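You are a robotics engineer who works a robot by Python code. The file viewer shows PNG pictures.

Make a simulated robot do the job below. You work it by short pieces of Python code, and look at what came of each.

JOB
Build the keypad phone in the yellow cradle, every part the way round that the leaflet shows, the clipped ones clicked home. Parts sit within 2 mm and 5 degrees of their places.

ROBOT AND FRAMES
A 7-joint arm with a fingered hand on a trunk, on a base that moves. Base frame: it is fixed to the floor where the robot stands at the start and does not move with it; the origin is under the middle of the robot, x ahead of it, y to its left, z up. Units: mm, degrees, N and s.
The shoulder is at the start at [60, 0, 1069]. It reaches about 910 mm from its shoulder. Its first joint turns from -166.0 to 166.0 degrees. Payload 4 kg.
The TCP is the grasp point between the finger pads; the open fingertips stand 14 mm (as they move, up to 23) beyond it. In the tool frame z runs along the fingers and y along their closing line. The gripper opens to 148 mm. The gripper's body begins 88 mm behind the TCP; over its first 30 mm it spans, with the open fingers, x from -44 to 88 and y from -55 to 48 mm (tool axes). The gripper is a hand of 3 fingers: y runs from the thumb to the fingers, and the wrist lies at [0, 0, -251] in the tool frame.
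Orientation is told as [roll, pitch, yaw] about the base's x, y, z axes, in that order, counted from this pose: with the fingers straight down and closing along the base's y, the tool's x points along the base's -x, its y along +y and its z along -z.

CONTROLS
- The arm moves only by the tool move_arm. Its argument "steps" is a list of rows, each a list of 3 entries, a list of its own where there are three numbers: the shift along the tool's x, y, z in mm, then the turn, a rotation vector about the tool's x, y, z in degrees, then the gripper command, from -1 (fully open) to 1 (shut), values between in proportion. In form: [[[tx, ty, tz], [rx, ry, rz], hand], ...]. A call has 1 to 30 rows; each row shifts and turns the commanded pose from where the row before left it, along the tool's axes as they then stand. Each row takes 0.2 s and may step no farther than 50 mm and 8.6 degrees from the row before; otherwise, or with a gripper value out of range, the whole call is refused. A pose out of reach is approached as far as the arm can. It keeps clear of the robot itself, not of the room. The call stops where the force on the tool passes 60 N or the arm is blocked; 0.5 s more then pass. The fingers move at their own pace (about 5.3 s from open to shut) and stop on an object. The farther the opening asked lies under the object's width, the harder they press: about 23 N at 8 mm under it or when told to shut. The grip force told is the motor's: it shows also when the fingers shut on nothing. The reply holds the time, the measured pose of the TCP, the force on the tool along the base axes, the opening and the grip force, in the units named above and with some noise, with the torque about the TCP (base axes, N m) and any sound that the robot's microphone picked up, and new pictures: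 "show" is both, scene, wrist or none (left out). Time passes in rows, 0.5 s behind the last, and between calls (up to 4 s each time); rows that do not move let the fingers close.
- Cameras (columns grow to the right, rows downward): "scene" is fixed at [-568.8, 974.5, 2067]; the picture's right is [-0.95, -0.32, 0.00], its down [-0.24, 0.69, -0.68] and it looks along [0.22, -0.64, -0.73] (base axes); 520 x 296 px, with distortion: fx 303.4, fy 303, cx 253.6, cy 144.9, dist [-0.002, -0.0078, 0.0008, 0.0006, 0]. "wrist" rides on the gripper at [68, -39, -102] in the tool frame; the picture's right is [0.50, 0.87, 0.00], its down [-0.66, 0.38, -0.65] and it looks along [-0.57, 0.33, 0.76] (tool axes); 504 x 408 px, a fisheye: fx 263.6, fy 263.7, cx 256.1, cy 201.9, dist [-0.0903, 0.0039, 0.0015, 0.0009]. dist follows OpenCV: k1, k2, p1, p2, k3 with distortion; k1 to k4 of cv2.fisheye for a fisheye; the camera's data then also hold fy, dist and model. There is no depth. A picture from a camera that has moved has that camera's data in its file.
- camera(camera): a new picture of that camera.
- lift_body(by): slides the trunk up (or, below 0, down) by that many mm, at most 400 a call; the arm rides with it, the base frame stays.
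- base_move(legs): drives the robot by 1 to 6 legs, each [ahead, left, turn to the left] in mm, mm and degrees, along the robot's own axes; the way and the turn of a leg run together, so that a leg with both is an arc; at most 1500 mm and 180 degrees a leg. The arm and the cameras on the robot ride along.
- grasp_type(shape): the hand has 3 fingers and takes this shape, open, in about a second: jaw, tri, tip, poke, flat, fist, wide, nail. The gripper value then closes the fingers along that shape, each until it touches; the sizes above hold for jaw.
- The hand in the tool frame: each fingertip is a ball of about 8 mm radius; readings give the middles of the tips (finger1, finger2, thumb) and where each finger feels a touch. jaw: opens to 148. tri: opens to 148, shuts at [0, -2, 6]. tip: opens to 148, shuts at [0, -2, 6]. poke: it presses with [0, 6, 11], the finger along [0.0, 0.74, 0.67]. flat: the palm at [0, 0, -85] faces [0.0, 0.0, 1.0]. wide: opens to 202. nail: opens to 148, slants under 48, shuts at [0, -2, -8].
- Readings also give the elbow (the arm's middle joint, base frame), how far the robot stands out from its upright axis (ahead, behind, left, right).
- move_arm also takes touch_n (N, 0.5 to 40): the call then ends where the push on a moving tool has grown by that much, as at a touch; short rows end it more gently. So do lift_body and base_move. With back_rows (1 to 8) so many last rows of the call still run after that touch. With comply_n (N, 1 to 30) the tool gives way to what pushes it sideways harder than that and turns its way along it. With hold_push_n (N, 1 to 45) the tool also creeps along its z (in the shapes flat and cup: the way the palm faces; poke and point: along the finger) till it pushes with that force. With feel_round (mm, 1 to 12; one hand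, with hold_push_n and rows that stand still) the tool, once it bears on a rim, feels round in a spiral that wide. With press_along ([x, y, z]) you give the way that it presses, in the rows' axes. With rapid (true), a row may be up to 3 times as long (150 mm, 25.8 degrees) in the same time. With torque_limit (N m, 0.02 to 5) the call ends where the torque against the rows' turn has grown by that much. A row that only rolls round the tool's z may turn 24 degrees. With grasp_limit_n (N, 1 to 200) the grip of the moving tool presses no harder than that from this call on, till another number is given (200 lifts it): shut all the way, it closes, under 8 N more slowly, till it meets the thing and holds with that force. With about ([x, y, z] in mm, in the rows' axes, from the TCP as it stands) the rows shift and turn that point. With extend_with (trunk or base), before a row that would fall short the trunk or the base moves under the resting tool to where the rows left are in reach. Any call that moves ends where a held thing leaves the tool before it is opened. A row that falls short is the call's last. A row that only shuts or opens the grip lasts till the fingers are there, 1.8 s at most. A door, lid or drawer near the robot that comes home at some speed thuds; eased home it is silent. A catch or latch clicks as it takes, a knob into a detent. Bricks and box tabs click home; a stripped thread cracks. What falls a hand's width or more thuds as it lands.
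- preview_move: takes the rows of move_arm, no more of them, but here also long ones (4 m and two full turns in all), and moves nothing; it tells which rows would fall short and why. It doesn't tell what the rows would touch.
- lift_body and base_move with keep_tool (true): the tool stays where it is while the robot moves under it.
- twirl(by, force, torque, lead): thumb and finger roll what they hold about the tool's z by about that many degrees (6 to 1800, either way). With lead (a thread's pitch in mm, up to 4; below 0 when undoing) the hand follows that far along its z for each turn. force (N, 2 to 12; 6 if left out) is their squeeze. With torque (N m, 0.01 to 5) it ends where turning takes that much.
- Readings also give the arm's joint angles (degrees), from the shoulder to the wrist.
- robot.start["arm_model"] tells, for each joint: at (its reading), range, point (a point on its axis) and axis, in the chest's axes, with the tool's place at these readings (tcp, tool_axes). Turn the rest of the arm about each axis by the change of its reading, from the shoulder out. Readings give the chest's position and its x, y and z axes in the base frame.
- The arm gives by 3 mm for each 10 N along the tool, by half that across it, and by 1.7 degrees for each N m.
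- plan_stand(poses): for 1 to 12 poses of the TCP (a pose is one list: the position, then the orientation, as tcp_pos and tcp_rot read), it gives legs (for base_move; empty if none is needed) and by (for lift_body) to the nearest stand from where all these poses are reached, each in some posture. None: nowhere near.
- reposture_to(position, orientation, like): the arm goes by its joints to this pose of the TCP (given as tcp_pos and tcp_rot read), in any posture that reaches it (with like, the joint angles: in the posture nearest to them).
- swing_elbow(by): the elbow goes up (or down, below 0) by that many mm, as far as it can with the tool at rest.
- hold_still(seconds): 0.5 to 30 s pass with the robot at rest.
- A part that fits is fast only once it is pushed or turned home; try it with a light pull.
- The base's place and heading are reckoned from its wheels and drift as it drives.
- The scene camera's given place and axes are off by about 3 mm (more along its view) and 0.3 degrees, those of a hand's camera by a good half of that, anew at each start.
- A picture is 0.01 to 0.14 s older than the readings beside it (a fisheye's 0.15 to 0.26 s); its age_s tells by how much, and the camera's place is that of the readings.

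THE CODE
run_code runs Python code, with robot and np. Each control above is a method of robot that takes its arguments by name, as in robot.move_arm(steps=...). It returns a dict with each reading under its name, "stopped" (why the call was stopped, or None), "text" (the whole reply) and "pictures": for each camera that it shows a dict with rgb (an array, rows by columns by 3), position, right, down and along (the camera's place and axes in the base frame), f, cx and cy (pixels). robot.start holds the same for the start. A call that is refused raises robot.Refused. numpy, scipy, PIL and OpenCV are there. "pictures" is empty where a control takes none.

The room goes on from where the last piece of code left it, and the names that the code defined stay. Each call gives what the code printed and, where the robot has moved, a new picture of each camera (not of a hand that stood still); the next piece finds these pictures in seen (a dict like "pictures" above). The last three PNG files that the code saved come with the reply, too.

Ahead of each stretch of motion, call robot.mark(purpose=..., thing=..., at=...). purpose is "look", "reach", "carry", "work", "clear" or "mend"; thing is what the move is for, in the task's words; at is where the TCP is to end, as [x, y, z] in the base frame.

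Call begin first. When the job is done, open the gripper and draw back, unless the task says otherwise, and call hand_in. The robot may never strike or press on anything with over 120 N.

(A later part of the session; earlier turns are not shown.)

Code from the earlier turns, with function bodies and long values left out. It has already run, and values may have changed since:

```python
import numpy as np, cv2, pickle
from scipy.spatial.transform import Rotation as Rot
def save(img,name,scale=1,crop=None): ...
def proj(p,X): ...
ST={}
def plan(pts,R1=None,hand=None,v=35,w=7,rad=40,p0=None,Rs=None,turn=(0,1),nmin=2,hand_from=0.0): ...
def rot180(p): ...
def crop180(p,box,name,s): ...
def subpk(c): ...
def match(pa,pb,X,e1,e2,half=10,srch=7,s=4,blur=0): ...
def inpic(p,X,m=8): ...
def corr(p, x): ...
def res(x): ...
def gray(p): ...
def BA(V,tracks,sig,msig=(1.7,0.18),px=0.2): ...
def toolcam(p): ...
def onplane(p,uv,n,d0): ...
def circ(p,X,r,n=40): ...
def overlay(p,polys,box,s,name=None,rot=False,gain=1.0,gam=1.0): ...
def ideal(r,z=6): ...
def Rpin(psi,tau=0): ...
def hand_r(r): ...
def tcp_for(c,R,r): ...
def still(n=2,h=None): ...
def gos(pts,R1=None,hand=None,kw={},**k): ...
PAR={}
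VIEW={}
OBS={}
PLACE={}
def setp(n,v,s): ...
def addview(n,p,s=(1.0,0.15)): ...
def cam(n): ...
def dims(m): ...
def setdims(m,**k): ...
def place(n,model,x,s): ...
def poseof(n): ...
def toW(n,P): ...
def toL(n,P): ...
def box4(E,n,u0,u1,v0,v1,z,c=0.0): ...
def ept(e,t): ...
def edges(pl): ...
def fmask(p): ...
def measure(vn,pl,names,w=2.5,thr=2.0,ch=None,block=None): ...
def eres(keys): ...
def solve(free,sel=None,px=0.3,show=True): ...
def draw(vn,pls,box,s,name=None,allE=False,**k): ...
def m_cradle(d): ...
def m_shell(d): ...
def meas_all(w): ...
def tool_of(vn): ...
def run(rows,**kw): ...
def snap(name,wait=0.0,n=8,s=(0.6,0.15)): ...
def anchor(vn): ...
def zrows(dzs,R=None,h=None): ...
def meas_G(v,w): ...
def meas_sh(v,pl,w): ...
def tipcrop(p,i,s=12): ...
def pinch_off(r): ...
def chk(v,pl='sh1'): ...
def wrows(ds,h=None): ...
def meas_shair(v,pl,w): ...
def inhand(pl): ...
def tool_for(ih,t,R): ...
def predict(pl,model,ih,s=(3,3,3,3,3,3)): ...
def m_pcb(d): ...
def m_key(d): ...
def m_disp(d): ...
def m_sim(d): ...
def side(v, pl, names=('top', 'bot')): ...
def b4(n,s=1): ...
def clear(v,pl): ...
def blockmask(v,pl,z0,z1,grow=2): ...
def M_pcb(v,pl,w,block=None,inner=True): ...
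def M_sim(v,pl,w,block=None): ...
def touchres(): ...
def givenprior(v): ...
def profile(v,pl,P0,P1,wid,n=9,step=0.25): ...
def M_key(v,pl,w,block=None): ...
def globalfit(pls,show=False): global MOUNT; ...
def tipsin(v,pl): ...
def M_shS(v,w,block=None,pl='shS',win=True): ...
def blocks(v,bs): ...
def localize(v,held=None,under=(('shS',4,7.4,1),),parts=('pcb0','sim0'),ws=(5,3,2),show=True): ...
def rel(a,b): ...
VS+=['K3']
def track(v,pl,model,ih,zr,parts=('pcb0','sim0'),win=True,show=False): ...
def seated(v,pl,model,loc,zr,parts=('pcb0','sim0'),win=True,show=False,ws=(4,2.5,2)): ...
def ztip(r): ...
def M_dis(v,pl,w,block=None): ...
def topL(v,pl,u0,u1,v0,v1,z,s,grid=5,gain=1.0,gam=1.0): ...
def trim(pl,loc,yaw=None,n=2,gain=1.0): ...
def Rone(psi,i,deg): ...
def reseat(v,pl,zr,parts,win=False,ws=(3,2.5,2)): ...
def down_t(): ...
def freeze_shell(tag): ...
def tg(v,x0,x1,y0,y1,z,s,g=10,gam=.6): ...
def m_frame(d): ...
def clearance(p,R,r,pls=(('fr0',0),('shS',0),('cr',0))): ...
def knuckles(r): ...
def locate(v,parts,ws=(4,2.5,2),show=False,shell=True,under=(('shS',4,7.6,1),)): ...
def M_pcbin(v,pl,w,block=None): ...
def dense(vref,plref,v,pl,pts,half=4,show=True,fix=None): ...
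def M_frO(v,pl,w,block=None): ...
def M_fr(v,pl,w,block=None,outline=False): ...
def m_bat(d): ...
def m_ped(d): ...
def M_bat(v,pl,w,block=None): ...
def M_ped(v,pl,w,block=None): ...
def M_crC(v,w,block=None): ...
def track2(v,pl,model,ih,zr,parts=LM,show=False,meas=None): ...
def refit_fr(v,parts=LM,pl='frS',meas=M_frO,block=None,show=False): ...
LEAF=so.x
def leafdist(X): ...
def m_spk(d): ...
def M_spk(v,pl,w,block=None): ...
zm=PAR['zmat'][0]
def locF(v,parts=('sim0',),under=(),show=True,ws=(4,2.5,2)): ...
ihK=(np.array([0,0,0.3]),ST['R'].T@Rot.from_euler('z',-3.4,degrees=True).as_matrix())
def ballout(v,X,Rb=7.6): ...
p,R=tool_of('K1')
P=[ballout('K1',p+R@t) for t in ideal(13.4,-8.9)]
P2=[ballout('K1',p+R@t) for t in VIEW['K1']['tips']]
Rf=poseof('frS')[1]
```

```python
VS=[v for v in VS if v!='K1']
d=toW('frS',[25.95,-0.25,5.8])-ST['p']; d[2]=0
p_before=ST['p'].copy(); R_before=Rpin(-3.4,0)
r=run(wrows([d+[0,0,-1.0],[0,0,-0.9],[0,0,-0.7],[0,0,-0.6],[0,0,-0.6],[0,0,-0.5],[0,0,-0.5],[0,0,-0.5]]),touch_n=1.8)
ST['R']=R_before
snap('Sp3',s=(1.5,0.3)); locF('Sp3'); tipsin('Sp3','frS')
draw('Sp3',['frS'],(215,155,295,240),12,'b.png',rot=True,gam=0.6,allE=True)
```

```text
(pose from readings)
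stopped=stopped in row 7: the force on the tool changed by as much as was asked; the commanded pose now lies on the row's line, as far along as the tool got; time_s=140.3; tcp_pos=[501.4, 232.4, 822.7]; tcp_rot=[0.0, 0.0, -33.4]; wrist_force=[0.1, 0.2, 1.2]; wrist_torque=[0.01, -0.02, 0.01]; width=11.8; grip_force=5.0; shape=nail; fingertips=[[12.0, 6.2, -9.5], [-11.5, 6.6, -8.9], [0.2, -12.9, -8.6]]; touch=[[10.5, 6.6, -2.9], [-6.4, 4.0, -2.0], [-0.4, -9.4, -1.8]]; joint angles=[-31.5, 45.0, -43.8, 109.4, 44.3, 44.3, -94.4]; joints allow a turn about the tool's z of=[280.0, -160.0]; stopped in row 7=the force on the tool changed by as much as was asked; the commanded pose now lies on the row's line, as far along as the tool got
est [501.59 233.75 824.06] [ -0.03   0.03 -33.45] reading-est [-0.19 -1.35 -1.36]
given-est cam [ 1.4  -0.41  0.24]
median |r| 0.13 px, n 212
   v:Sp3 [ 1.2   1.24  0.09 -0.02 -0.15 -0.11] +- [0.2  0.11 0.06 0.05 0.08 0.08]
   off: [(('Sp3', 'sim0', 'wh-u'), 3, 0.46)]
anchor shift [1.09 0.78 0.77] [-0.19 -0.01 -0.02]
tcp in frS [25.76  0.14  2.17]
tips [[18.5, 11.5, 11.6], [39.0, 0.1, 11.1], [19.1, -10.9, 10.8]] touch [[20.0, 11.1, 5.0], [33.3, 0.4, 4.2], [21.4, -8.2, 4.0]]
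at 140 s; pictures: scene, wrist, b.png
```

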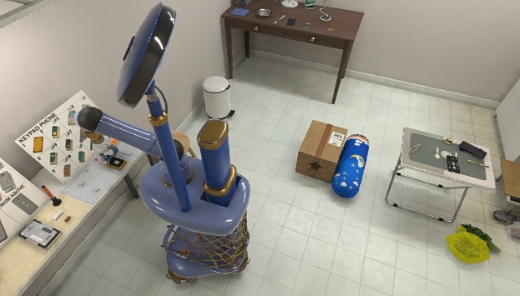

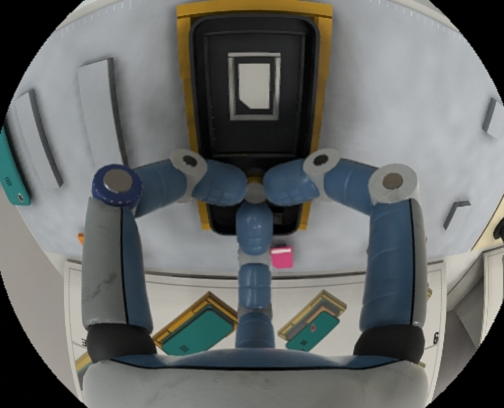

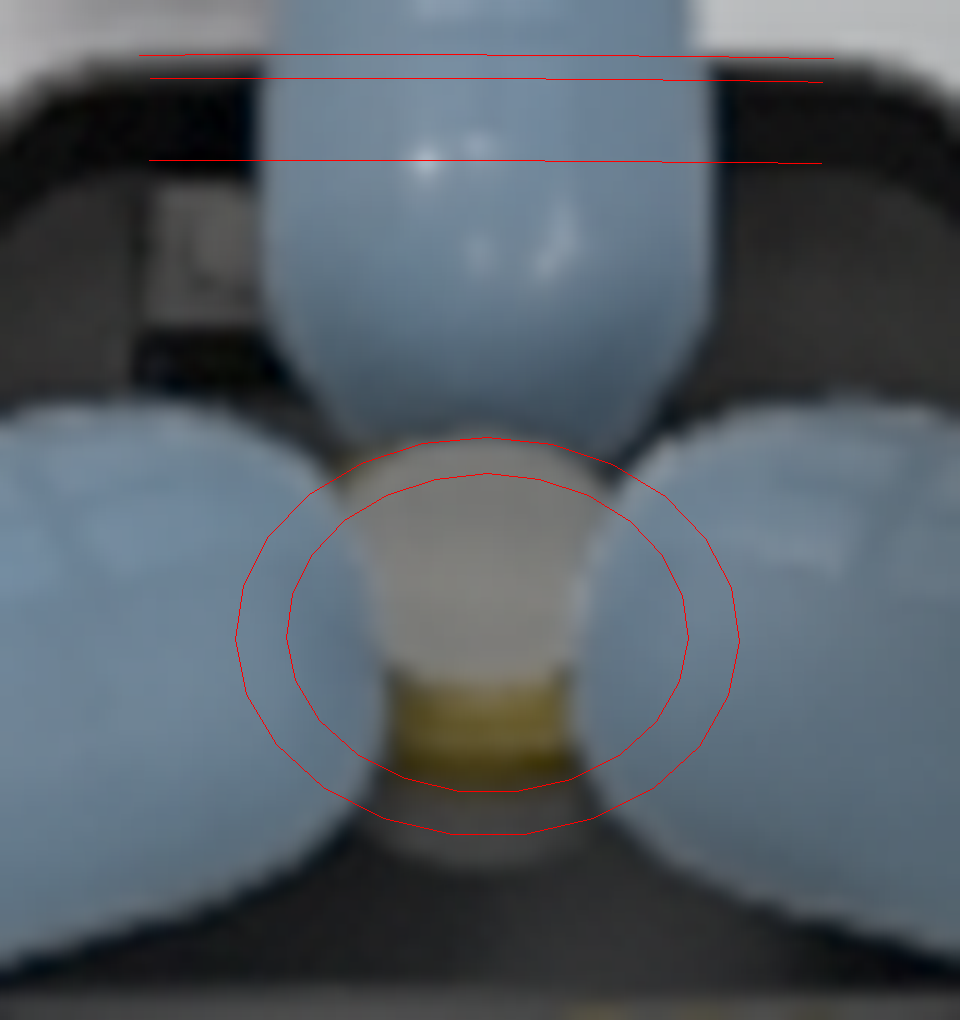

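```python
robot.mark(purpose='clear',thing='speaker',at=(ST['p']+[0,0,6]).round(1).tolist())
r=run(still(4,hand_r(16.5))+zrows([2,4],h=hand_r(16.5))+still(2,hand_r(16.5)))
snap('Sp4'); locF('Sp4'); tipsin('Sp4','frS')
t=toW('frS',[25.9,0,0.66]); place('spS','spk',np.r_[t-[0,0,zm],-3.4,0,0],(1,1,1,1,1,1))
draw('Sp4',['frS','spS'],(215,150,295,235),12,'b.png',rot=True,gam=0.6,allE=True)
overlay(cam('Sp4'),[],(215,150,295,235),12,'a.png',rot=True,gam=0.6)
```

```text
stopped=None; time_s=142.4; tcp_pos=[501.0, 232.1, 829.7]; tcp_rot=[-0.1, -0.1, -33.4]; wrist_force=[0.8, 0.2, -0.8]; mean force=[-0.07, 0.22, -0.66]; wrist_torque=[0.01, 0.0, 0.0]; width=17.2; grip_force=0.0; shape=nail; fingertips=[[13.5, 8.0, -8.4], [-13.7, 8.9, -8.4], [-0.4, -15.8, -7.8]]; joint angles=[-31.8, 44.3, -44.3, 109.3, 43.5, 44.9, -93.9]; joints allow a turn about the tool's z of=[280.0, -160.0]
est [502.67 234.53 830.83] [ -0.15  -0.11 -33.42] reading-est [-1.67 -2.43 -1.13]
given-est cam [ 0.43 -1.25 -0.6 ]
median |r| 0.21 px, n 218
   v:Sp4 [-0.17 -0.09  0.66 -0.07 -0.05  0.02] +- [0.18 0.12 0.07 0.05 0.07 0.07]
   off: [(('Sp4', 'sim0', 'wh-u'), 2, 0.58), (('Sp4', 'cr', 'etNL'), 2, 0.49), (('Sp4', 'frS', 'so+u'), 13, -0.42)]
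anchor shift [ 0.47 -0.31 -0.46] [-0.03 -0.07 -0.05]
tcp in frS [26.25 -0.13  7.71]
tips [[18.6, 13.6, 16.0], [42.6, 0.7, 16.1], [18.7, -14.0, 15.5]] touch []
at 142 s; pictures: scene, wrist, b.png, a.png
```

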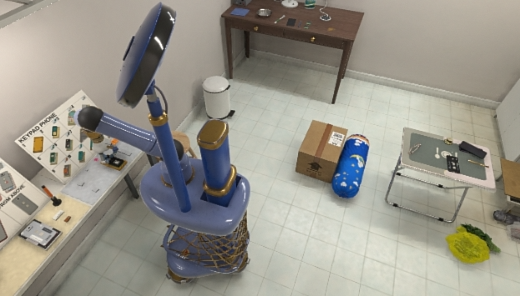

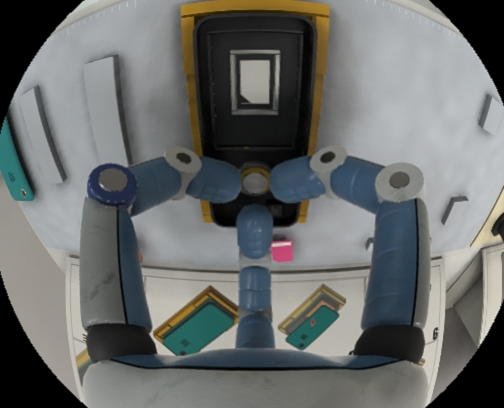

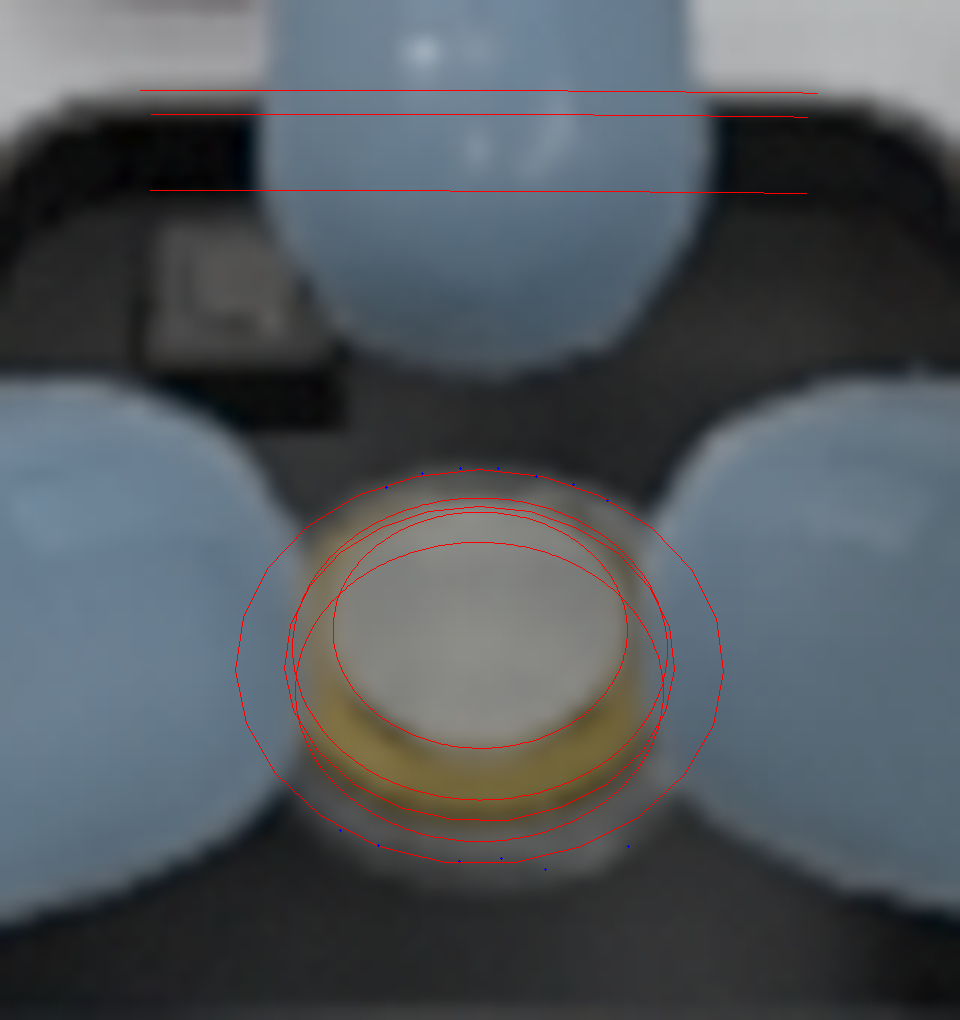

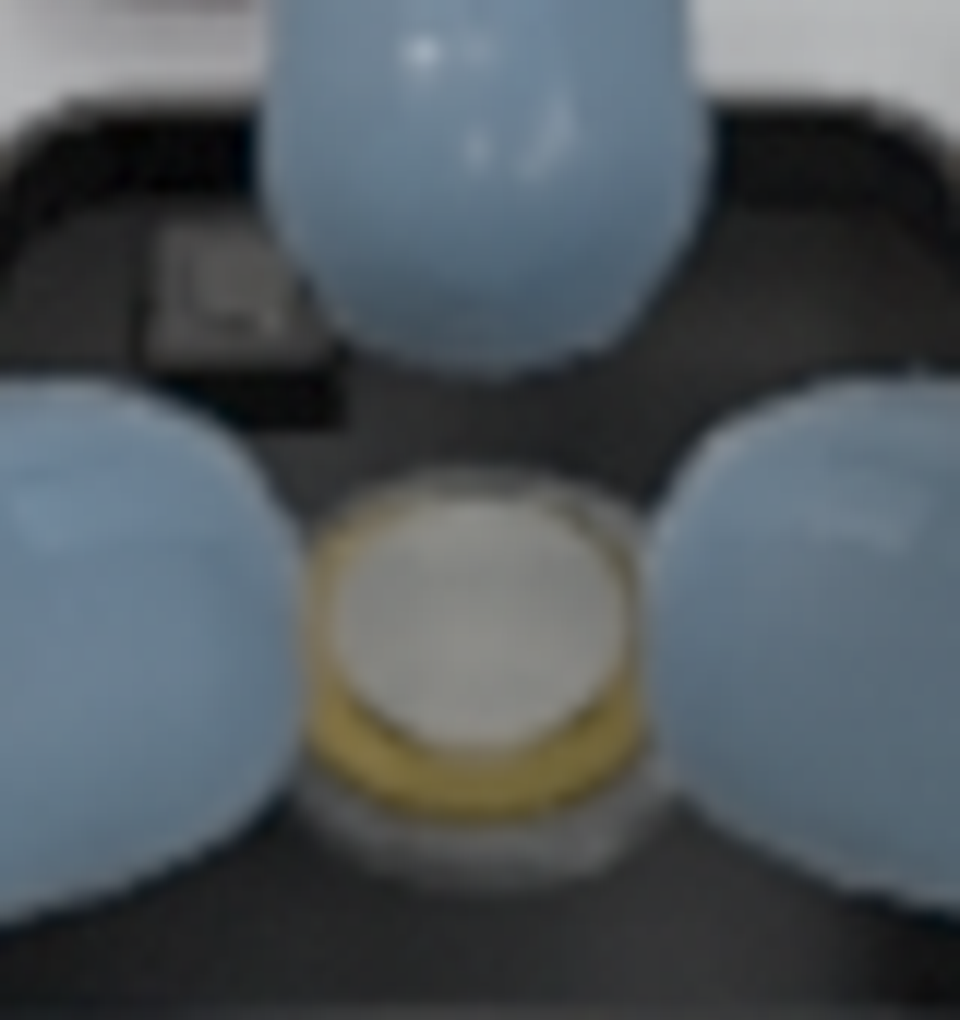

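```python
robot.mark(purpose='work',thing='speaker',at=toW('frS',[25.9,0,4.0]).round(1).tolist())
hh=hand_r(9.0); Rb=ST['R'].copy()
run(zrows([-0.3,-0.3,-0.3],h=hh))
r=run(zrows([-0.8,-0.7]+[-0.5]*9,h=hh),touch_n=6)
ST['R']=Rb
snap('Sp5',s=(1.5,0.3)); locF('Sp5'); tipsin('Sp5','frS')
draw('Sp5',['frS','spS'],(215,150,295,235),12,'b.png',rot=True,gam=0.6,allE=True)
```

```text
stopped=None; time_s=143.8; tcp_pos=[500.8, 233.2, 828.5]; tcp_rot=[-0.1, -0.1, -33.4]; wrist_force=[-0.7, 0.0, 0.8]; wrist_torque=[-0.03, -0.02, 0.02]; width=0.0; grip_force=3.2; shape=nail; fingertips=[[7.4, 3.8, -8.9], [-7.1, 3.8, -7.5], [-0.4, -7.3, -6.5]]; joint angles=[-31.8, 44.3, -44.2, 109.5, 43.6, 44.7, -93.9]; joints allow a turn about the tool's z of=[280.0, -160.0]
est [503.15 234.22 829.47] [ -0.14  -0.19 -33.46] reading-est [-2.35 -1.02 -0.97]
(pose from readings)
stopped=stopped in row 7: the force on the tool changed by as much as was asked; the commanded pose now lies on the row's line, as far along as the tool got; time_s=145.7; tcp_pos=[501.2, 232.4, 827.9]; tcp_rot=[-0.1, -0.1, -33.4]; wrist_force=[-0.5, -0.6, 1.8]; wrist_torque=[-0.01, -0.03, 0.0]; width=0.0; grip_force=5.0; shape=nail; fingertips=[[6.9, 3.9, -7.2], [-6.5, 3.5, -7.1], [-0.2, -7.5, -7.1]]; joint angles=[-31.6, 44.5, -43.9, 109.4, 43.7, 44.5, -93.9]; joints allow a turn about the tool's z of=[280.0, -160.0]; stopped in row 7=the force on the tool changed by as much as was asked; the commanded pose now lies on the row's line, as far along as the tool got
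est [503.55 233.42 828.87] [ -0.14  -0.19 -33.46] reading-est [-2.35 -1.02 -0.97]
given-est cam [-0.63 -1.15 -0.94]
median |r| 0.16 px, n 201
   v:Sp5 [ 1.06 -1.05 -0.05  0.11 -0.03 -0.08] +- [0.22 0.12 0.07 0.05 0.09 0.08]
   off: [(('Sp5', 'sim0', 'wh-u'), 3, 1.09)]
anchor shift [-0.95  1.04 -0.8 ] [-0.06  0.11  0.04]
tcp in frS [25.69  0.08  5.41]
tips [[21.7, 6.9, 12.6], [33.1, -0.1, 12.5], [22.1, -6.5, 12.5]] touch []
at 146 s; pictures: scene, wrist, b.png
```

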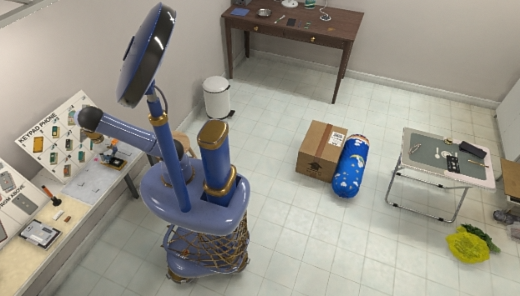

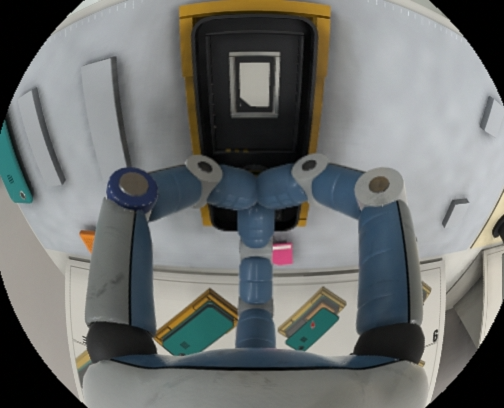

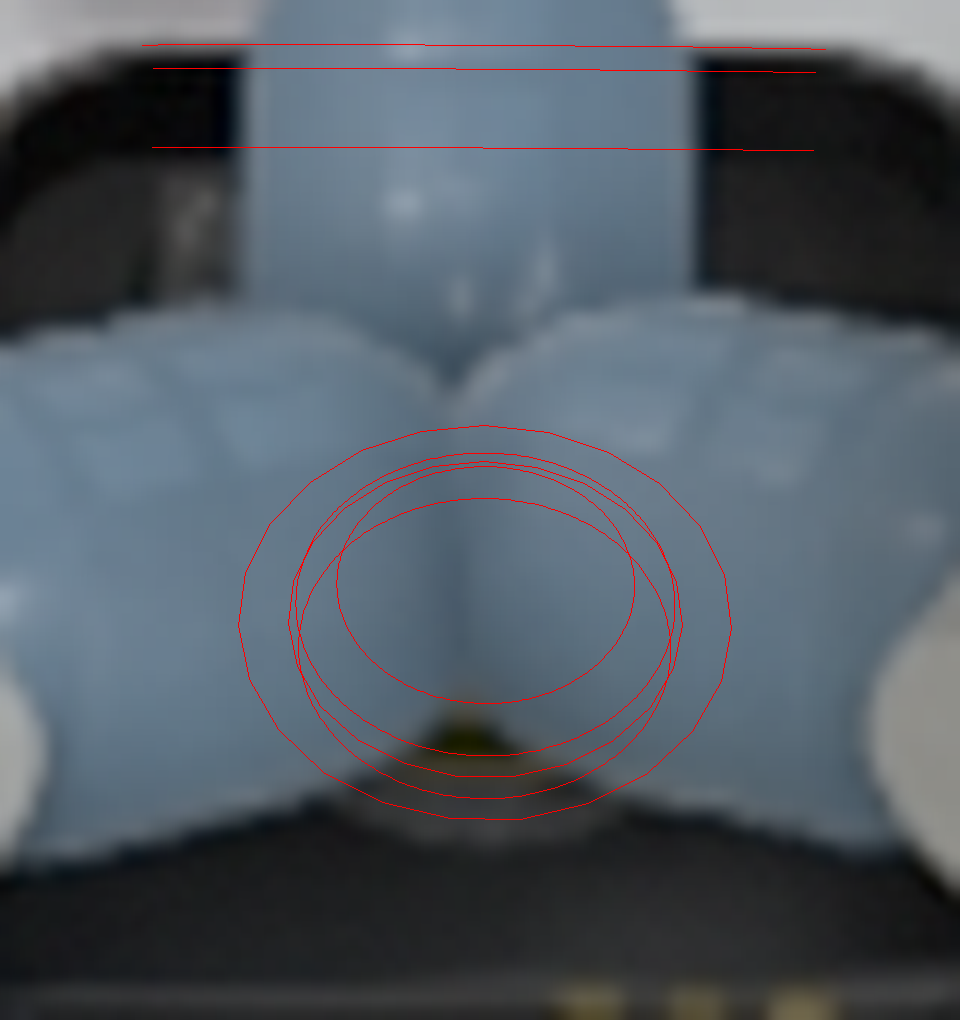

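```python
print(LEAF)
print(np.round(knuckles(18),1), pinch_off(18))
for v in VIEW:
    c=cam(v); print(v,(c['position']-[0,0,zm]).round(0),np.round(c['along'],2))
```

```text
[607.91852567   0.03385216   0.46524756]
[[ 33.   19.1 -17. ]
 [-33.   19.1 -17. ]
 [  0.  -38.2 -17. ]] [ 7.794225   -4.5        -8.29411765]
H2 [589. 337. 192.] [-0.57 -0.32 -0.76]
G1 [593. 314. 124.] [-0.77  0.01 -0.64]
w1 [262.  86. 347.] [ 0.57  0.32 -0.76]
G2 [593. 313. 105.] [-0.78  0.02 -0.63]
G3 [592. 312. 105.] [-0.78  0.02 -0.63]
G4 [592. 313. 104.] [-0.78  0.01 -0.63]
G5 [592. 313. 104.] [-0.78  0.01 -0.63]
G6 [591. 312. 103.] [-0.77  0.02 -0.63]
G7 [591. 312. 109.] [-0.77  0.03 -0.63]
G8 [592. 313. 123.] [-0.78  0.02 -0.63]
G9 [577. 313. 109.] [-0.72  0.02 -0.69]
G10 [577. 313. 103.] [-0.72  0.02 -0.7 ]
G11 [576. 319. 103.] [-0.72  0.02 -0.7 ]
G12 [575. 319. 100.] [-0.72  0.02 -0.7 ]
G13 [576. 319. 106.] [-0.72  0.02 -0.7 ]
G14 [576. 319. 106.] [-0.72  0.02 -0.69]
C1 [419. 242. 121.] [ 0.72 -0.06 -0.69]
C2 [416. 242. 112.] [ 0.72 -0.06 -0.69]
K1 [425. 239. 129.] [ 0.66 -0.04 -0.75]
K2 [381. 426.  92.] [ 0.8  -0.16 -0.58]
K3 [367. 240. 103.] [ 0.81 -0.02 -0.58]
K4 [368. 239. 103.] [ 0.81 -0.01 -0.58]
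K5 [367. 239. 113.] [ 0.81 -0.01 -0.58]
D1 [466. 399. 101.] [ 0.81  0.07 -0.58]
D2 [467. 399.  90.] [ 0.81  0.07 -0.58]
D3 [419. 234. 105.] [ 0.82 -0.01 -0.58]
D4 [418. 235. 105.] [ 0.81 -0.03 -0.58]
D5 [419. 236. 104.] [ 0.81 -0.03 -0.58]
D6 [420. 236. 104.] [ 0.81 -0.03 -0.59]
D7 [419. 235. 115.] [ 0.81 -0.03 -0.59]
D8 [439. 231. 111.] [ 0.73 -0.19 -0.65]
D9 [436. 231. 111.] [ 0.73 -0.2  -0.65]
P1 [429. 159. 116.] [ 0.65 -0.02 -0.76]
P2 [430. 161. 107.] [ 0.65 -0.03 -0.76]
P3 [426. 239. 123.] [ 0.66 -0.05 -0.75]
P4 [426. 241. 119.] [ 0.66 -0.05 -0.75]
P5 [425. 241. 132.] [ 0.66 -0.05 -0.75]
P6 [386. 239. 112.] [ 0.75 -0.23 -0.62]
F1 [390.  86. 117.] [ 0.75 -0.02 -0.66]
F2 [390.  85. 105.] [ 0.75 -0.01 -0.66]
F3 [408. 234. 127.] [ 0.72 -0.01 -0.69]
F4 [409. 240. 123.] [ 0.72 -0.05 -0.69]
F5 [409. 240. 120.] [ 0.72 -0.04 -0.69]
F6 [409. 240. 118.] [ 0.72 -0.04 -0.69]
F7 [408. 240. 120.] [ 0.72 -0.04 -0.69]
F8 [409. 239. 118.] [ 0.72 -0.04 -0.69]
F9 [408. 239. 128.] [ 0.72 -0.04 -0.69]
S1 [504.   8. 116.] [ 0.52  0.39 -0.76]
S2 [503.   7. 101.] [ 0.53  0.39 -0.76]
Sp2 [425. 240. 125.] [ 0.65 -0.04 -0.76]
Sp3 [426. 240. 121.] [ 0.65 -0.04 -0.76]
Sp4 [426. 240. 127.] [ 0.65 -0.04 -0.76]
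Sp5 [426. 240. 125.] [ 0.65 -0.04 -0.76]
at 146 s; pictures: none, as the robot has not moved
```

```python
import cv2
def leafimg(v,L,y0=120,y1=380,z0=0,z1=130,s=3):
    ys=np.arange(y1,y0,-1/s); zs=np.arange(z1,z0,-1/s); Y,Z=np.meshgrid(ys,zs)
    X=np.stack([L[0]+L[1]*(Y-100)+L[2]*Z,Y,Z+zm],-1).reshape(-1,3)
    u=proj(cam(v),X).reshape(Y.shape+(2,)).astype(np.float32)
    return cv2.remap(np.asarray(cam(v)['rgb']).astype(np.float32),u[...,0],u[...,1],cv2.INTER_CUBIC).clip(0,255).astype(np.uint8)
vs=['F9','P1','F1','D1','K2','S1','w1','D7']
ims=[leafimg(v,LEAF) for v in vs]
save(np.vstack([np.hstack(ims[i:i+2]) for i in range(0,8,2)]),'a.png')
```

```text
at 146 s; pictures: a.png
```

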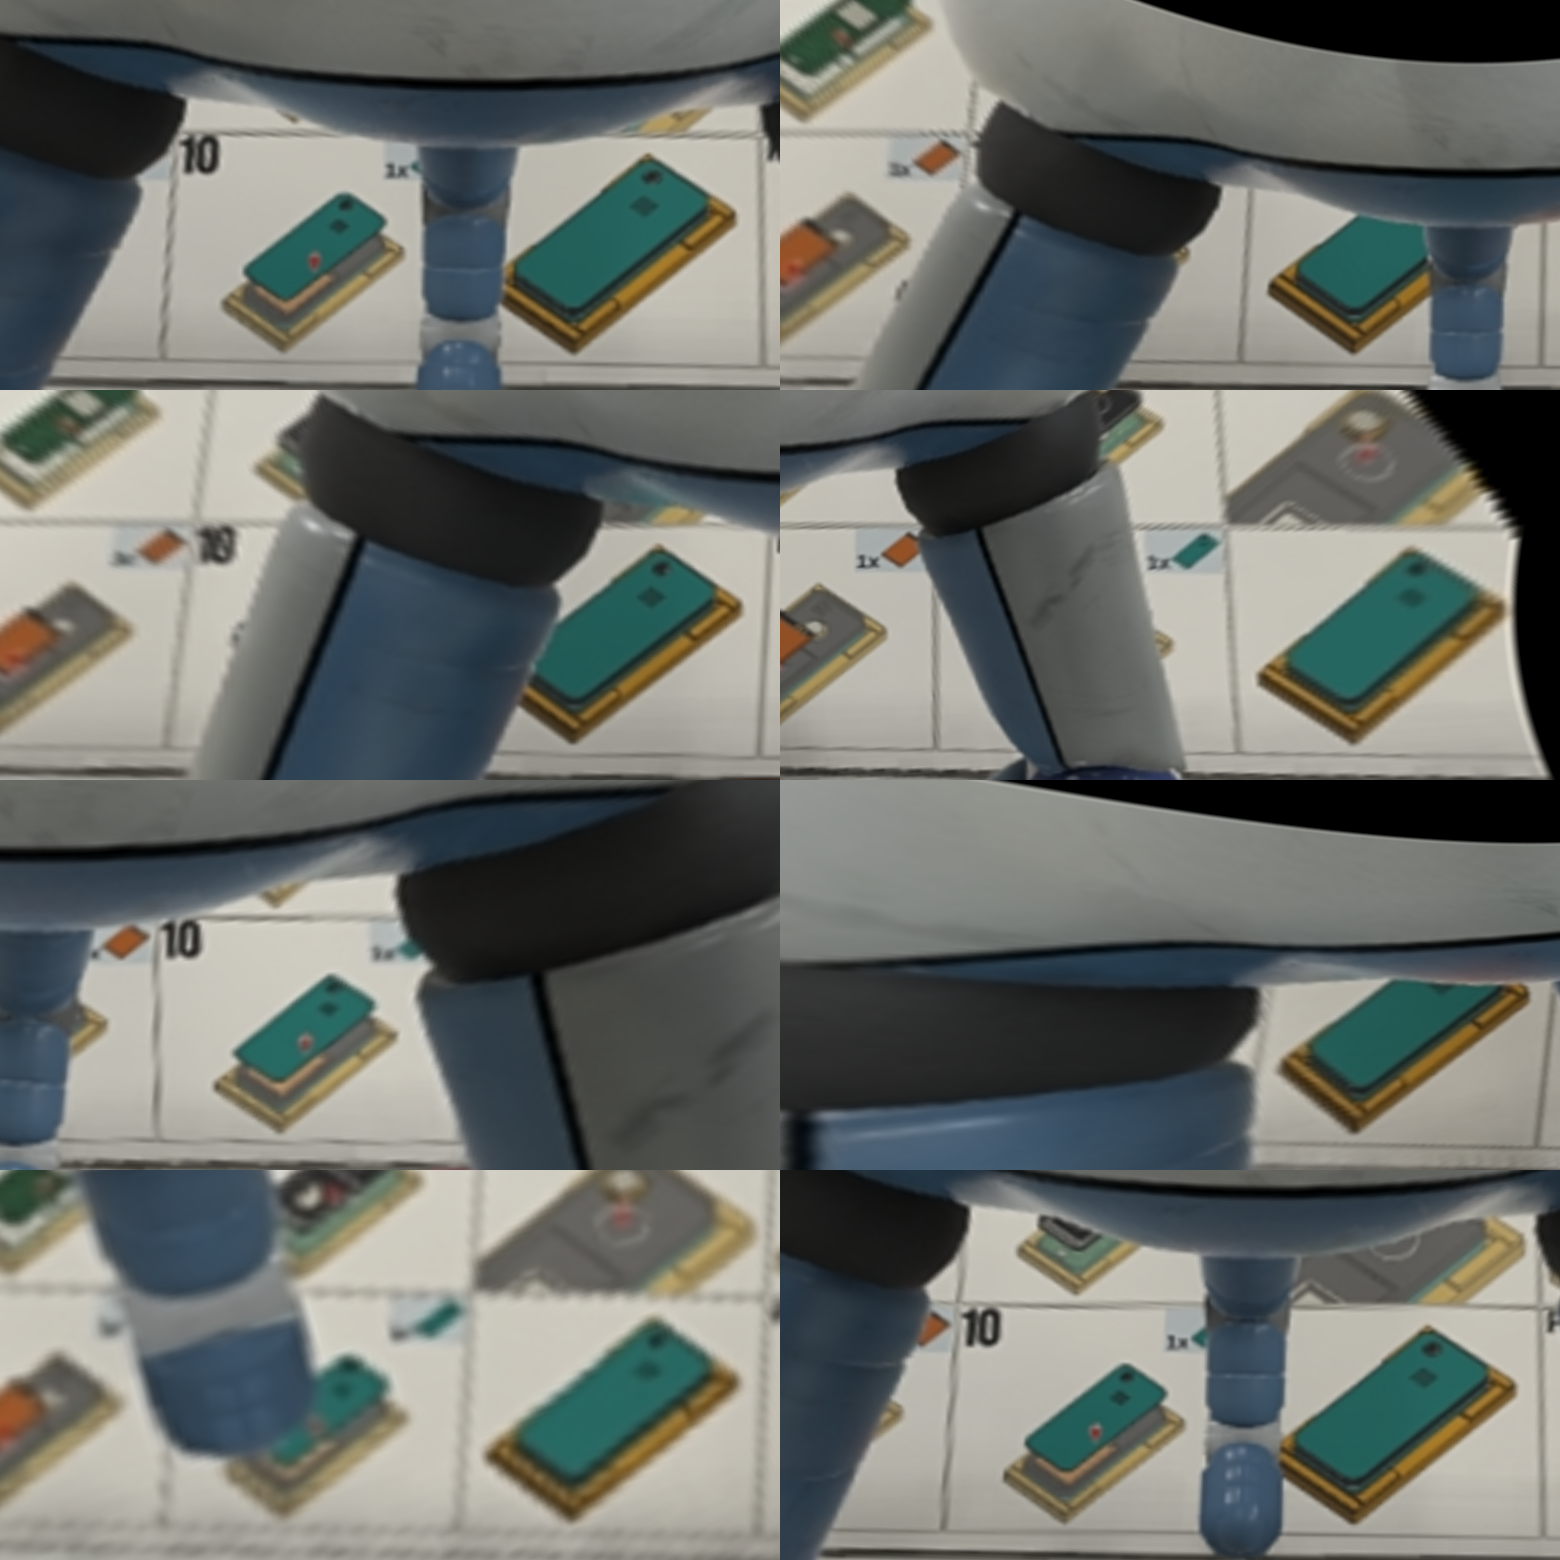

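```python
from scipy.optimize import least_squares
def patchmatch(L,ref,v,c,hw=22,sr=22):
    A_=cv2.cvtColor(leafimg(ref,L),cv2.COLOR_RGB2GRAY).astype(np.float32); B_=cv2.cvtColor(leafimg(v,L),cv2.COLOR_RGB2GRAY).astype(np.float32)
    B_=cv2.copyMakeBorder(B_,50,50,50,50,cv2.BORDER_REPLICATE)
    x,y=c; T=A_[y-hw:y+hw,x-hw:x+hw]; Sx=B_[50+y-hw-sr:50+y+hw+sr,50+x-hw-sr:50+x+hw+sr]
    m=cv2.matchTemplate(Sx,T,cv2.TM_CCOEFF_NORMED); _,mx,_,loc=cv2.minMaxLoc(m)
    return np.array(loc)-sr,mx
def onplane(L,c): 
    Y=380-c[0]/3; Z=130-c[1]/3; return np.array([L[0]+L[1]*(Y-100)+L[2]*Z,Y,Z+zm])
pts=[]
for c in [(575,335),(645,205),(650,170),(715,215),(283,335),(240,305),(340,205),(315,262),(385,252),(200,155),(620,290)]:
    rays=[(cam('F9')['position'],onplane(LEAF,c))]; used=[]
    for v in ['P1','P2','F1','F2','D1','D2','K2','S1','S2','D7','K5']:
        d,m=patchmatch(LEAF,'F9',v,c)
        if m>0.93: rays.append((cam(v)['position'],onplane(LEAF,np.array(c)+d))); used.append(v)
    A_=np.zeros((3,3)); b_=np.zeros(3)
    for o,q in rays:
        d=(q-o)/np.linalg.norm(q-o); M=np.eye(3)-np.outer(d,d); A_+=M; b_+=M@o
    X=np.linalg.solve(A_,b_); res=[np.linalg.norm(np.cross(X-o,(q-o)/np.linalg.norm(q-o))) for o,q in rays]
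    print(c,(X-[0,0,zm]).round(1),'behind',round(-leafdist(X),1),np.round(res,1),used); pts.append(X)
```

```text
(575, 335) [619.4 188.6  18.4] behind -0.1 [0.3 0.3 0.  0.3 2.4 0.4 0.4 0.9 0.8 0.5 0.3] ['P1', 'P2', 'F1', 'F2', 'D1', 'D2', 'S1', 'S2', 'D7', 'K5']
(645, 205) [641.4 164.5  60.7] behind 2.8 [0.4 1.  1.6 0.6 0.6 0.6 0.4] ['F1', 'F2', 'D1', 'D2', 'D7', 'K5']
(650, 170) [648.2 162.4  72.2] behind 4.1 [0.4 1.1 1.8 0.7 0.5 0.5 0.3] ['F1', 'F2', 'D1', 'D2', 'D7', 'K5']
(715, 215) [638.3 141.3  57.6] behind 2.0 [0.4 1.2 1.8 0.8 0.4 0.3] ['F1', 'F2', 'D1', 'D7', 'K5']
(283, 335) [624.4 285.9  17.3] behind 1.9 [0.2 0.1 0.3 0.1] ['K2', 'D7', 'K5']
(240, 305) [631.3 300.9  26.7] behind 3.7 [0.1 0.4 0.2 0.3] ['K2', 'D7', 'K5']
(340, 205) [648.2 267.3  59.8] behind 6.1 [0.2 0.1 0.3 0. ] ['K2', 'D7', 'K5']
(315, 262) [637.6 275.6  41. ] behind 4.2 [0.2 0.2 0.2 0.3] ['K2', 'D7', 'K5']
(385, 252) [638.8 251.8  44.3] behind 4.6 [0.2 0.2 0.3 0.1] ['D2', 'K2', 'D7']
(200, 155) [660.  315.8  76.3] behind 8.4 [0.3 0.2 0.4 0.2] ['K2', 'D7', 'K5']
(620, 290) [626.8 173.2  33. ] behind 1.0 [0.1 0.5 0.1 0.5 2.3 1.  0.9 0.7 0.6 0.4 0.4] ['P1', 'P2', 'F1', 'F2', 'D1', 'D2', 'S1', 'S2', 'D7', 'K5']
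at 146 s; pictures: none, as the robot has not moved
```

```python
P_=np.array(pts); LEAF_old=LEAF.copy()
LEAF=np.linalg.lstsq(np.c_[np.ones(len(P_)),P_[:,1]-100,P_[:,2]-zm],P_[:,0],rcond=None)[0]; print(LEAF)
print(dims('sim'),poseof('sim0')[0]-[0,0,zm],PAR['p:sim0'])
for tau in (0,8,12,15):
  for u in (0,-2,-4.5):
    r=18; R=Rpin(4.4,tau); p=tcp_for(toW('sim0',[u,0,5.3]),R,r)
    kn=p+R@knuckles(r)[1]; mj=[p+R@ideal(q,-47)[1] for q in (56,60)]; bs=p+R@ideal(48,-95)[1]
    print(tau,u,'knuckle',round(leafdist(kn)-9.6,1),'mid',[round(leafdist(m)-11,1) for m in mj],'base',round(leafdist(bs)-14,1))
ims=[topL(v,'sim0',-25,25,-20,20,0,12) for v in ['Sp4','D1','D2','P1','G1','H2']]
save(np.vstack([np.hstack(ims[:3]),np.hstack(ims[3:])]),'a.png')
```

```text
[603.21909913   0.06403472   0.56670746]
{'A': np.float64(12.473872330035542), 'B': np.float64(7.57115048420292), 't': np.float64(0.5470777056064036), 'w0': np.float64(-10.650930845486895), 'w1': np.float64(-7.341303789478884), 'ww': np.float64(6.594326673109602)} [577.34779855 249.42611775   7.83744872] [577.34779855 249.42611775   7.83744872   4.35925159  -0.00000839   0.00000156]
0 0 knuckle -8.7 mid [np.float64(-10.7), np.float64(-14.2)] base 16.8
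0 -2 knuckle -7.0 mid [np.float64(-9.0), np.float64(-12.4)] base 18.5
0 -4.5 knuckle -4.8 mid [np.float64(-6.8), np.float64(-10.3)] base 20.7
8 0 knuckle -4.1 mid [np.float64(-1.3), np.float64(-4.4)] base 31.2
8 -2 knuckle -2.3 mid [np.float64(0.5), np.float64(-2.7)] base 32.9
8 -4.5 knuckle -0.2 mid [np.float64(2.6), np.float64(-0.5)] base 35.1
12 0 knuckle -1.5 mid [np.float64(3.7), np.float64(0.7)] base 38.3
12 -2 knuckle 0.2 mid [np.float64(5.4), np.float64(2.4)] base 40.0
12 -4.5 knuckle 2.4 mid [np.float64(7.6), np.float64(4.6)] base 42.2
15 0 knuckle 0.5 mid [np.float64(7.5), np.float64(4.6)] base 43.6
15 -2 knuckle 2.2 mid [np.float64(9.2), np.float64(6.4)] base 45.4
15 -4.5 knuckle 4.4 mid [np.float64(11.3), np.float64(8.5)] base 47.5
at 146 s; pictures: a.png
```

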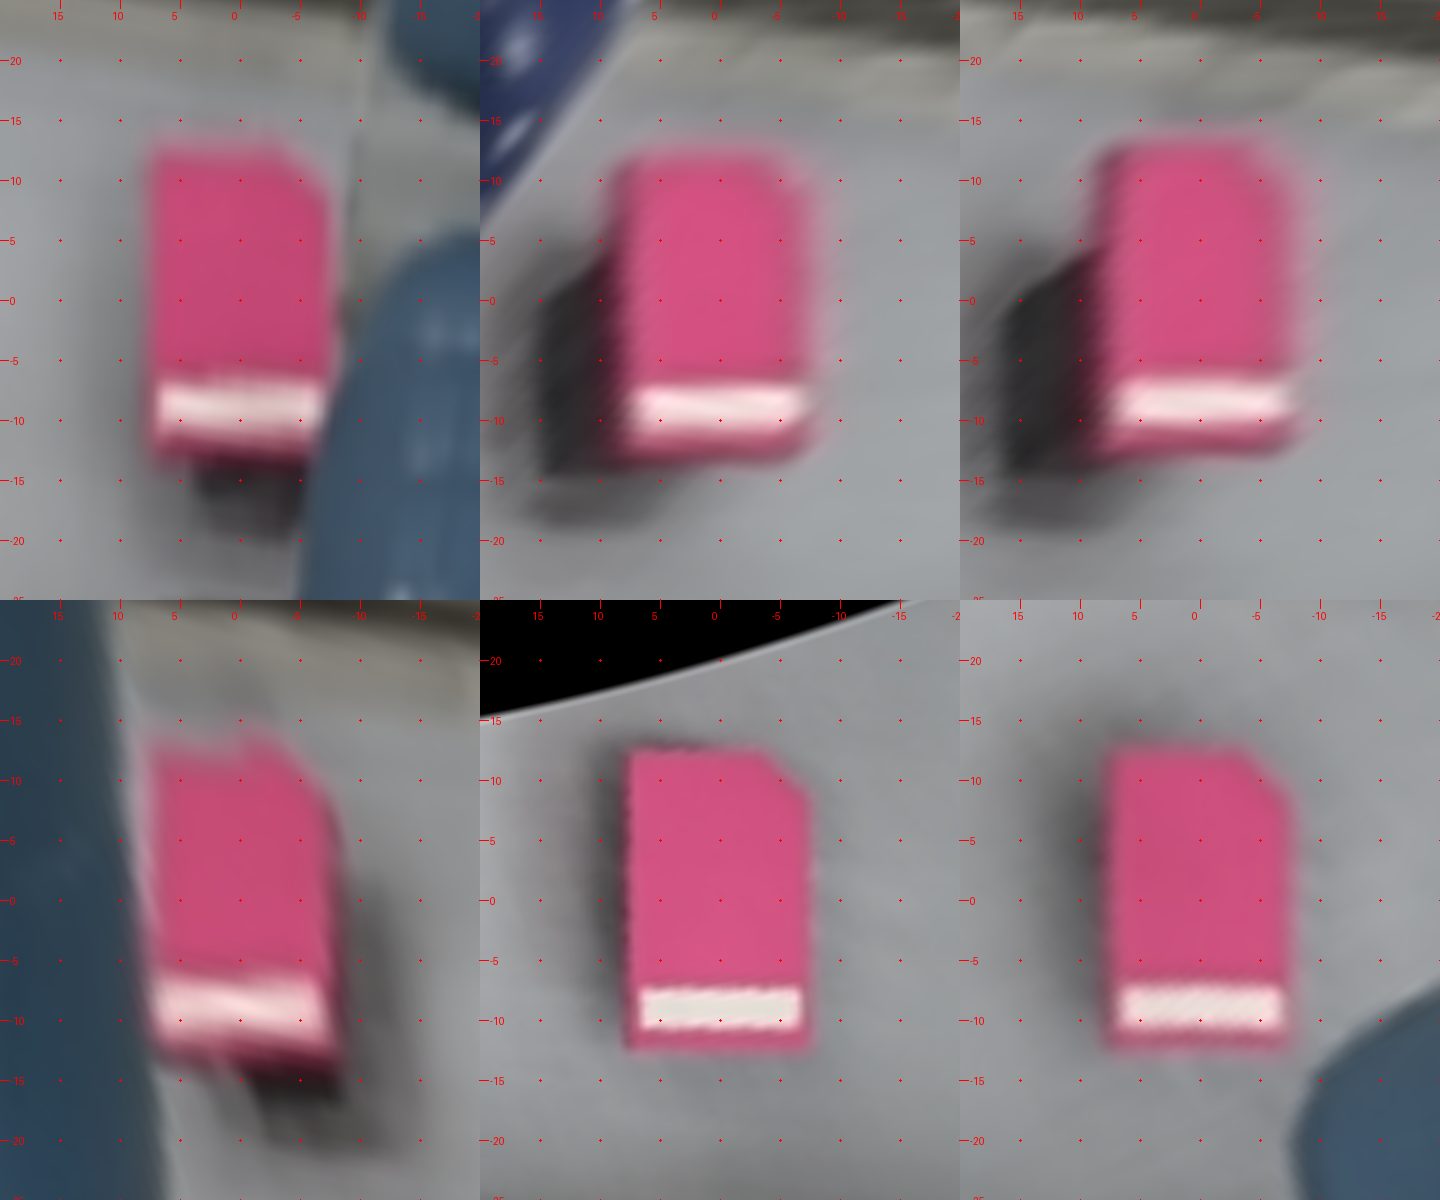

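```python
Rs_=Rpin(4.4,13); pg=tcp_for(toW('sim0',[-5.5,0,5.3]),Rs_,18)
robot.mark(purpose='reach',thing='SIM card',at=pg.round(1).tolist())
rows=plan([ST['p']+[0,0,14],pg+[-8,0,30],pg+[0,0,7]],Rs_,hand=hand_r(18),v=14,rad=15,hand_from=0.2,turn=(0.1,0.9))
p=ST['p'].copy(); R=ST['R'].copy()
for t,w,h in rows:
    p=p+R@np.array(t); R=R@Rot.from_rotvec(w,degrees=True).as_matrix()
    print(toL('frS',p).round(1),round(h,2),'lowtip',toL('frS',p+ideal(18,-8.3)@R.T)[0].round(1),'leaf',round(leafdist(p+R@knuckles(18)[1])-9.6,1))
```

```text
[25.7  0.1  8.2] 0.97 lowtip [16.7 15.7 16.4] leaf 73.4
[27.1  0.5 16.1] 0.97 lowtip [18.1 16.1 24.3] leaf 76.1
[39.7  4.  19.3] 0.73 lowtip [30.  19.3 27.2] leaf 68.0
[53.   7.6 19.2] 0.73 lowtip [42.7 22.8 26.8] leaf 57.7
[66.3 11.3 19.2] 0.73 lowtip [55.4 26.2 26.4] leaf 47.5
[79.6 15.  19.1] 0.73 lowtip [68.1 29.6 25.9] leaf 37.3
[92.6 18.5 16.8] 0.73 lowtip [80.5 32.8 23.3] leaf 26.4
[100.9  20.    6.4] 0.73 lowtip [88.2 34.  12.5] leaf 15.6
[103.6  20.1  -1.4] 0.73 lowtip [90.9 34.1  4.6] leaf 9.4
[104.5  20.2  -4. ] 0.73 lowtip [91.8 34.2  2. ] leaf 7.3
at 146 s; pictures: none, as the robot has not moved
```

```python
run(rows+still(2,rows[-1][2]))
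snap('Si1')
draw('Si1',['frS','cr','sim0','spS'],(130,0,380,260),4,'b.png',rot=True,gam=0.7,allE=True)
```

```text
stopped=None; time_s=148.1; tcp_pos=[582.9, 248.2, 817.6]; tcp_rot=[7.0, -11.1, -26.5]; wrist_force=[-0.1, -0.4, 0.1]; mean force=[-0.19, -0.06, 0.07]; wrist_torque=[0.0, -0.03, 0.0]; width=19.5; grip_force=0.1; shape=nail; fingertips=[[15.1, 8.7, -8.1], [-15.4, 9.3, -8.3], [0.0, -18.5, -8.0]]; joint angles=[-25.5, 46.0, -35.2, 103.9, 52.3, 32.8, -106.4]; joints allow a turn about the tool's z of=[290.0, -160.0]
est [582.47 249.82 818.62] [  6.58 -11.23 -26.25] reading-est [ 0.43 -1.62 -1.02]
given-est cam [ 0.45 -1.8  -0.05]
at 148 s; pictures: scene, wrist, b.png
```

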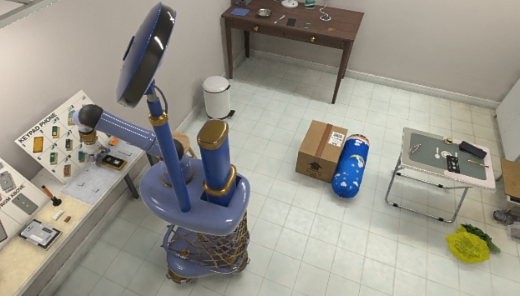

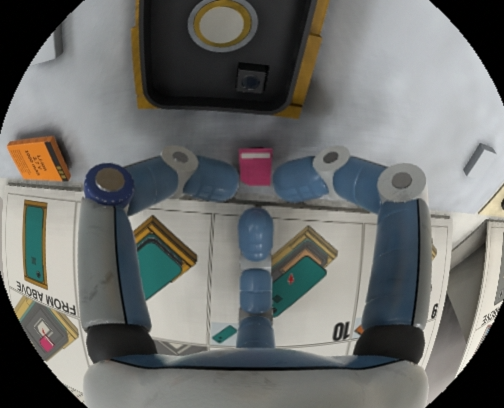

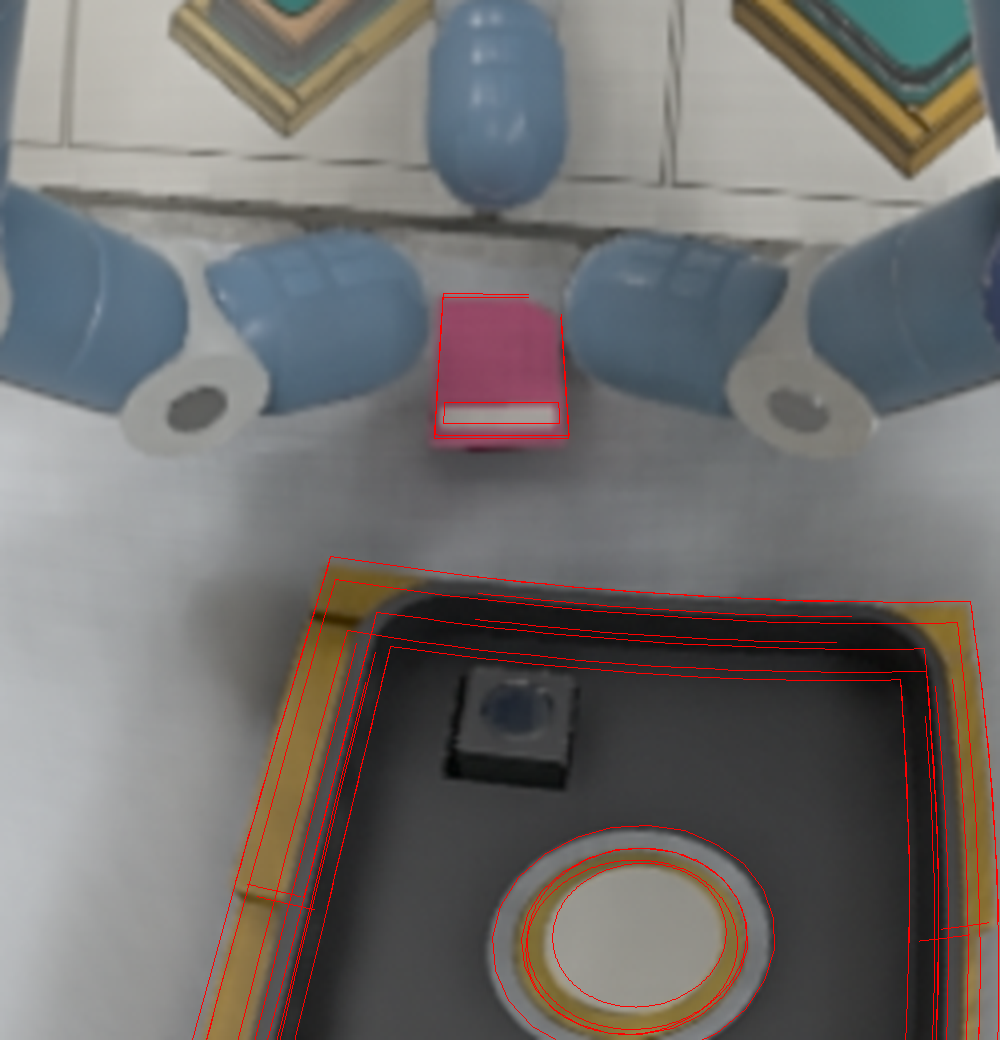

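```python
locF('Si1',parts=('sim0','bat0','ped0')); tipsin('Si1','sim0')
draw('Si1',['frS','cr','sim0','bat0','ped0','spS'],(0,0,504,220),3,'b.png',rot=True,gam=0.7,allE=True)
draw('Si1',['sim0'],(215,130,295,210),12,'a.png',rot=True,gam=0.7,allE=True)
overlay(cam('Si1'),[],(0,190,110,370),6,'c.png',rot=True)
```

```text
median |r| 0.25 px, n 237
   v:Si1 [-0.94  0.23  0.35 -0.12  0.15  0.4 ] +- [0.06 0.1  0.07 0.06 0.03 0.02]
   off: [(('Si1', 'cr', 'ebFL'), 2, 0.41), (('Si1', 'frS', 'ri'), 40, -1.05)]
anchor shift [ 0.63 -0.52  0.18] [ 0.41 -0.09 -0.12]
tcp in frS [105.16  19.7   -3.86]
tips [[-4.6, 14.5, 12.4], [21.4, -0.3, 18.6], [-5.1, -16.6, 12.0]] touch []
at 148 s; pictures: b.png, a.png, c.png
```

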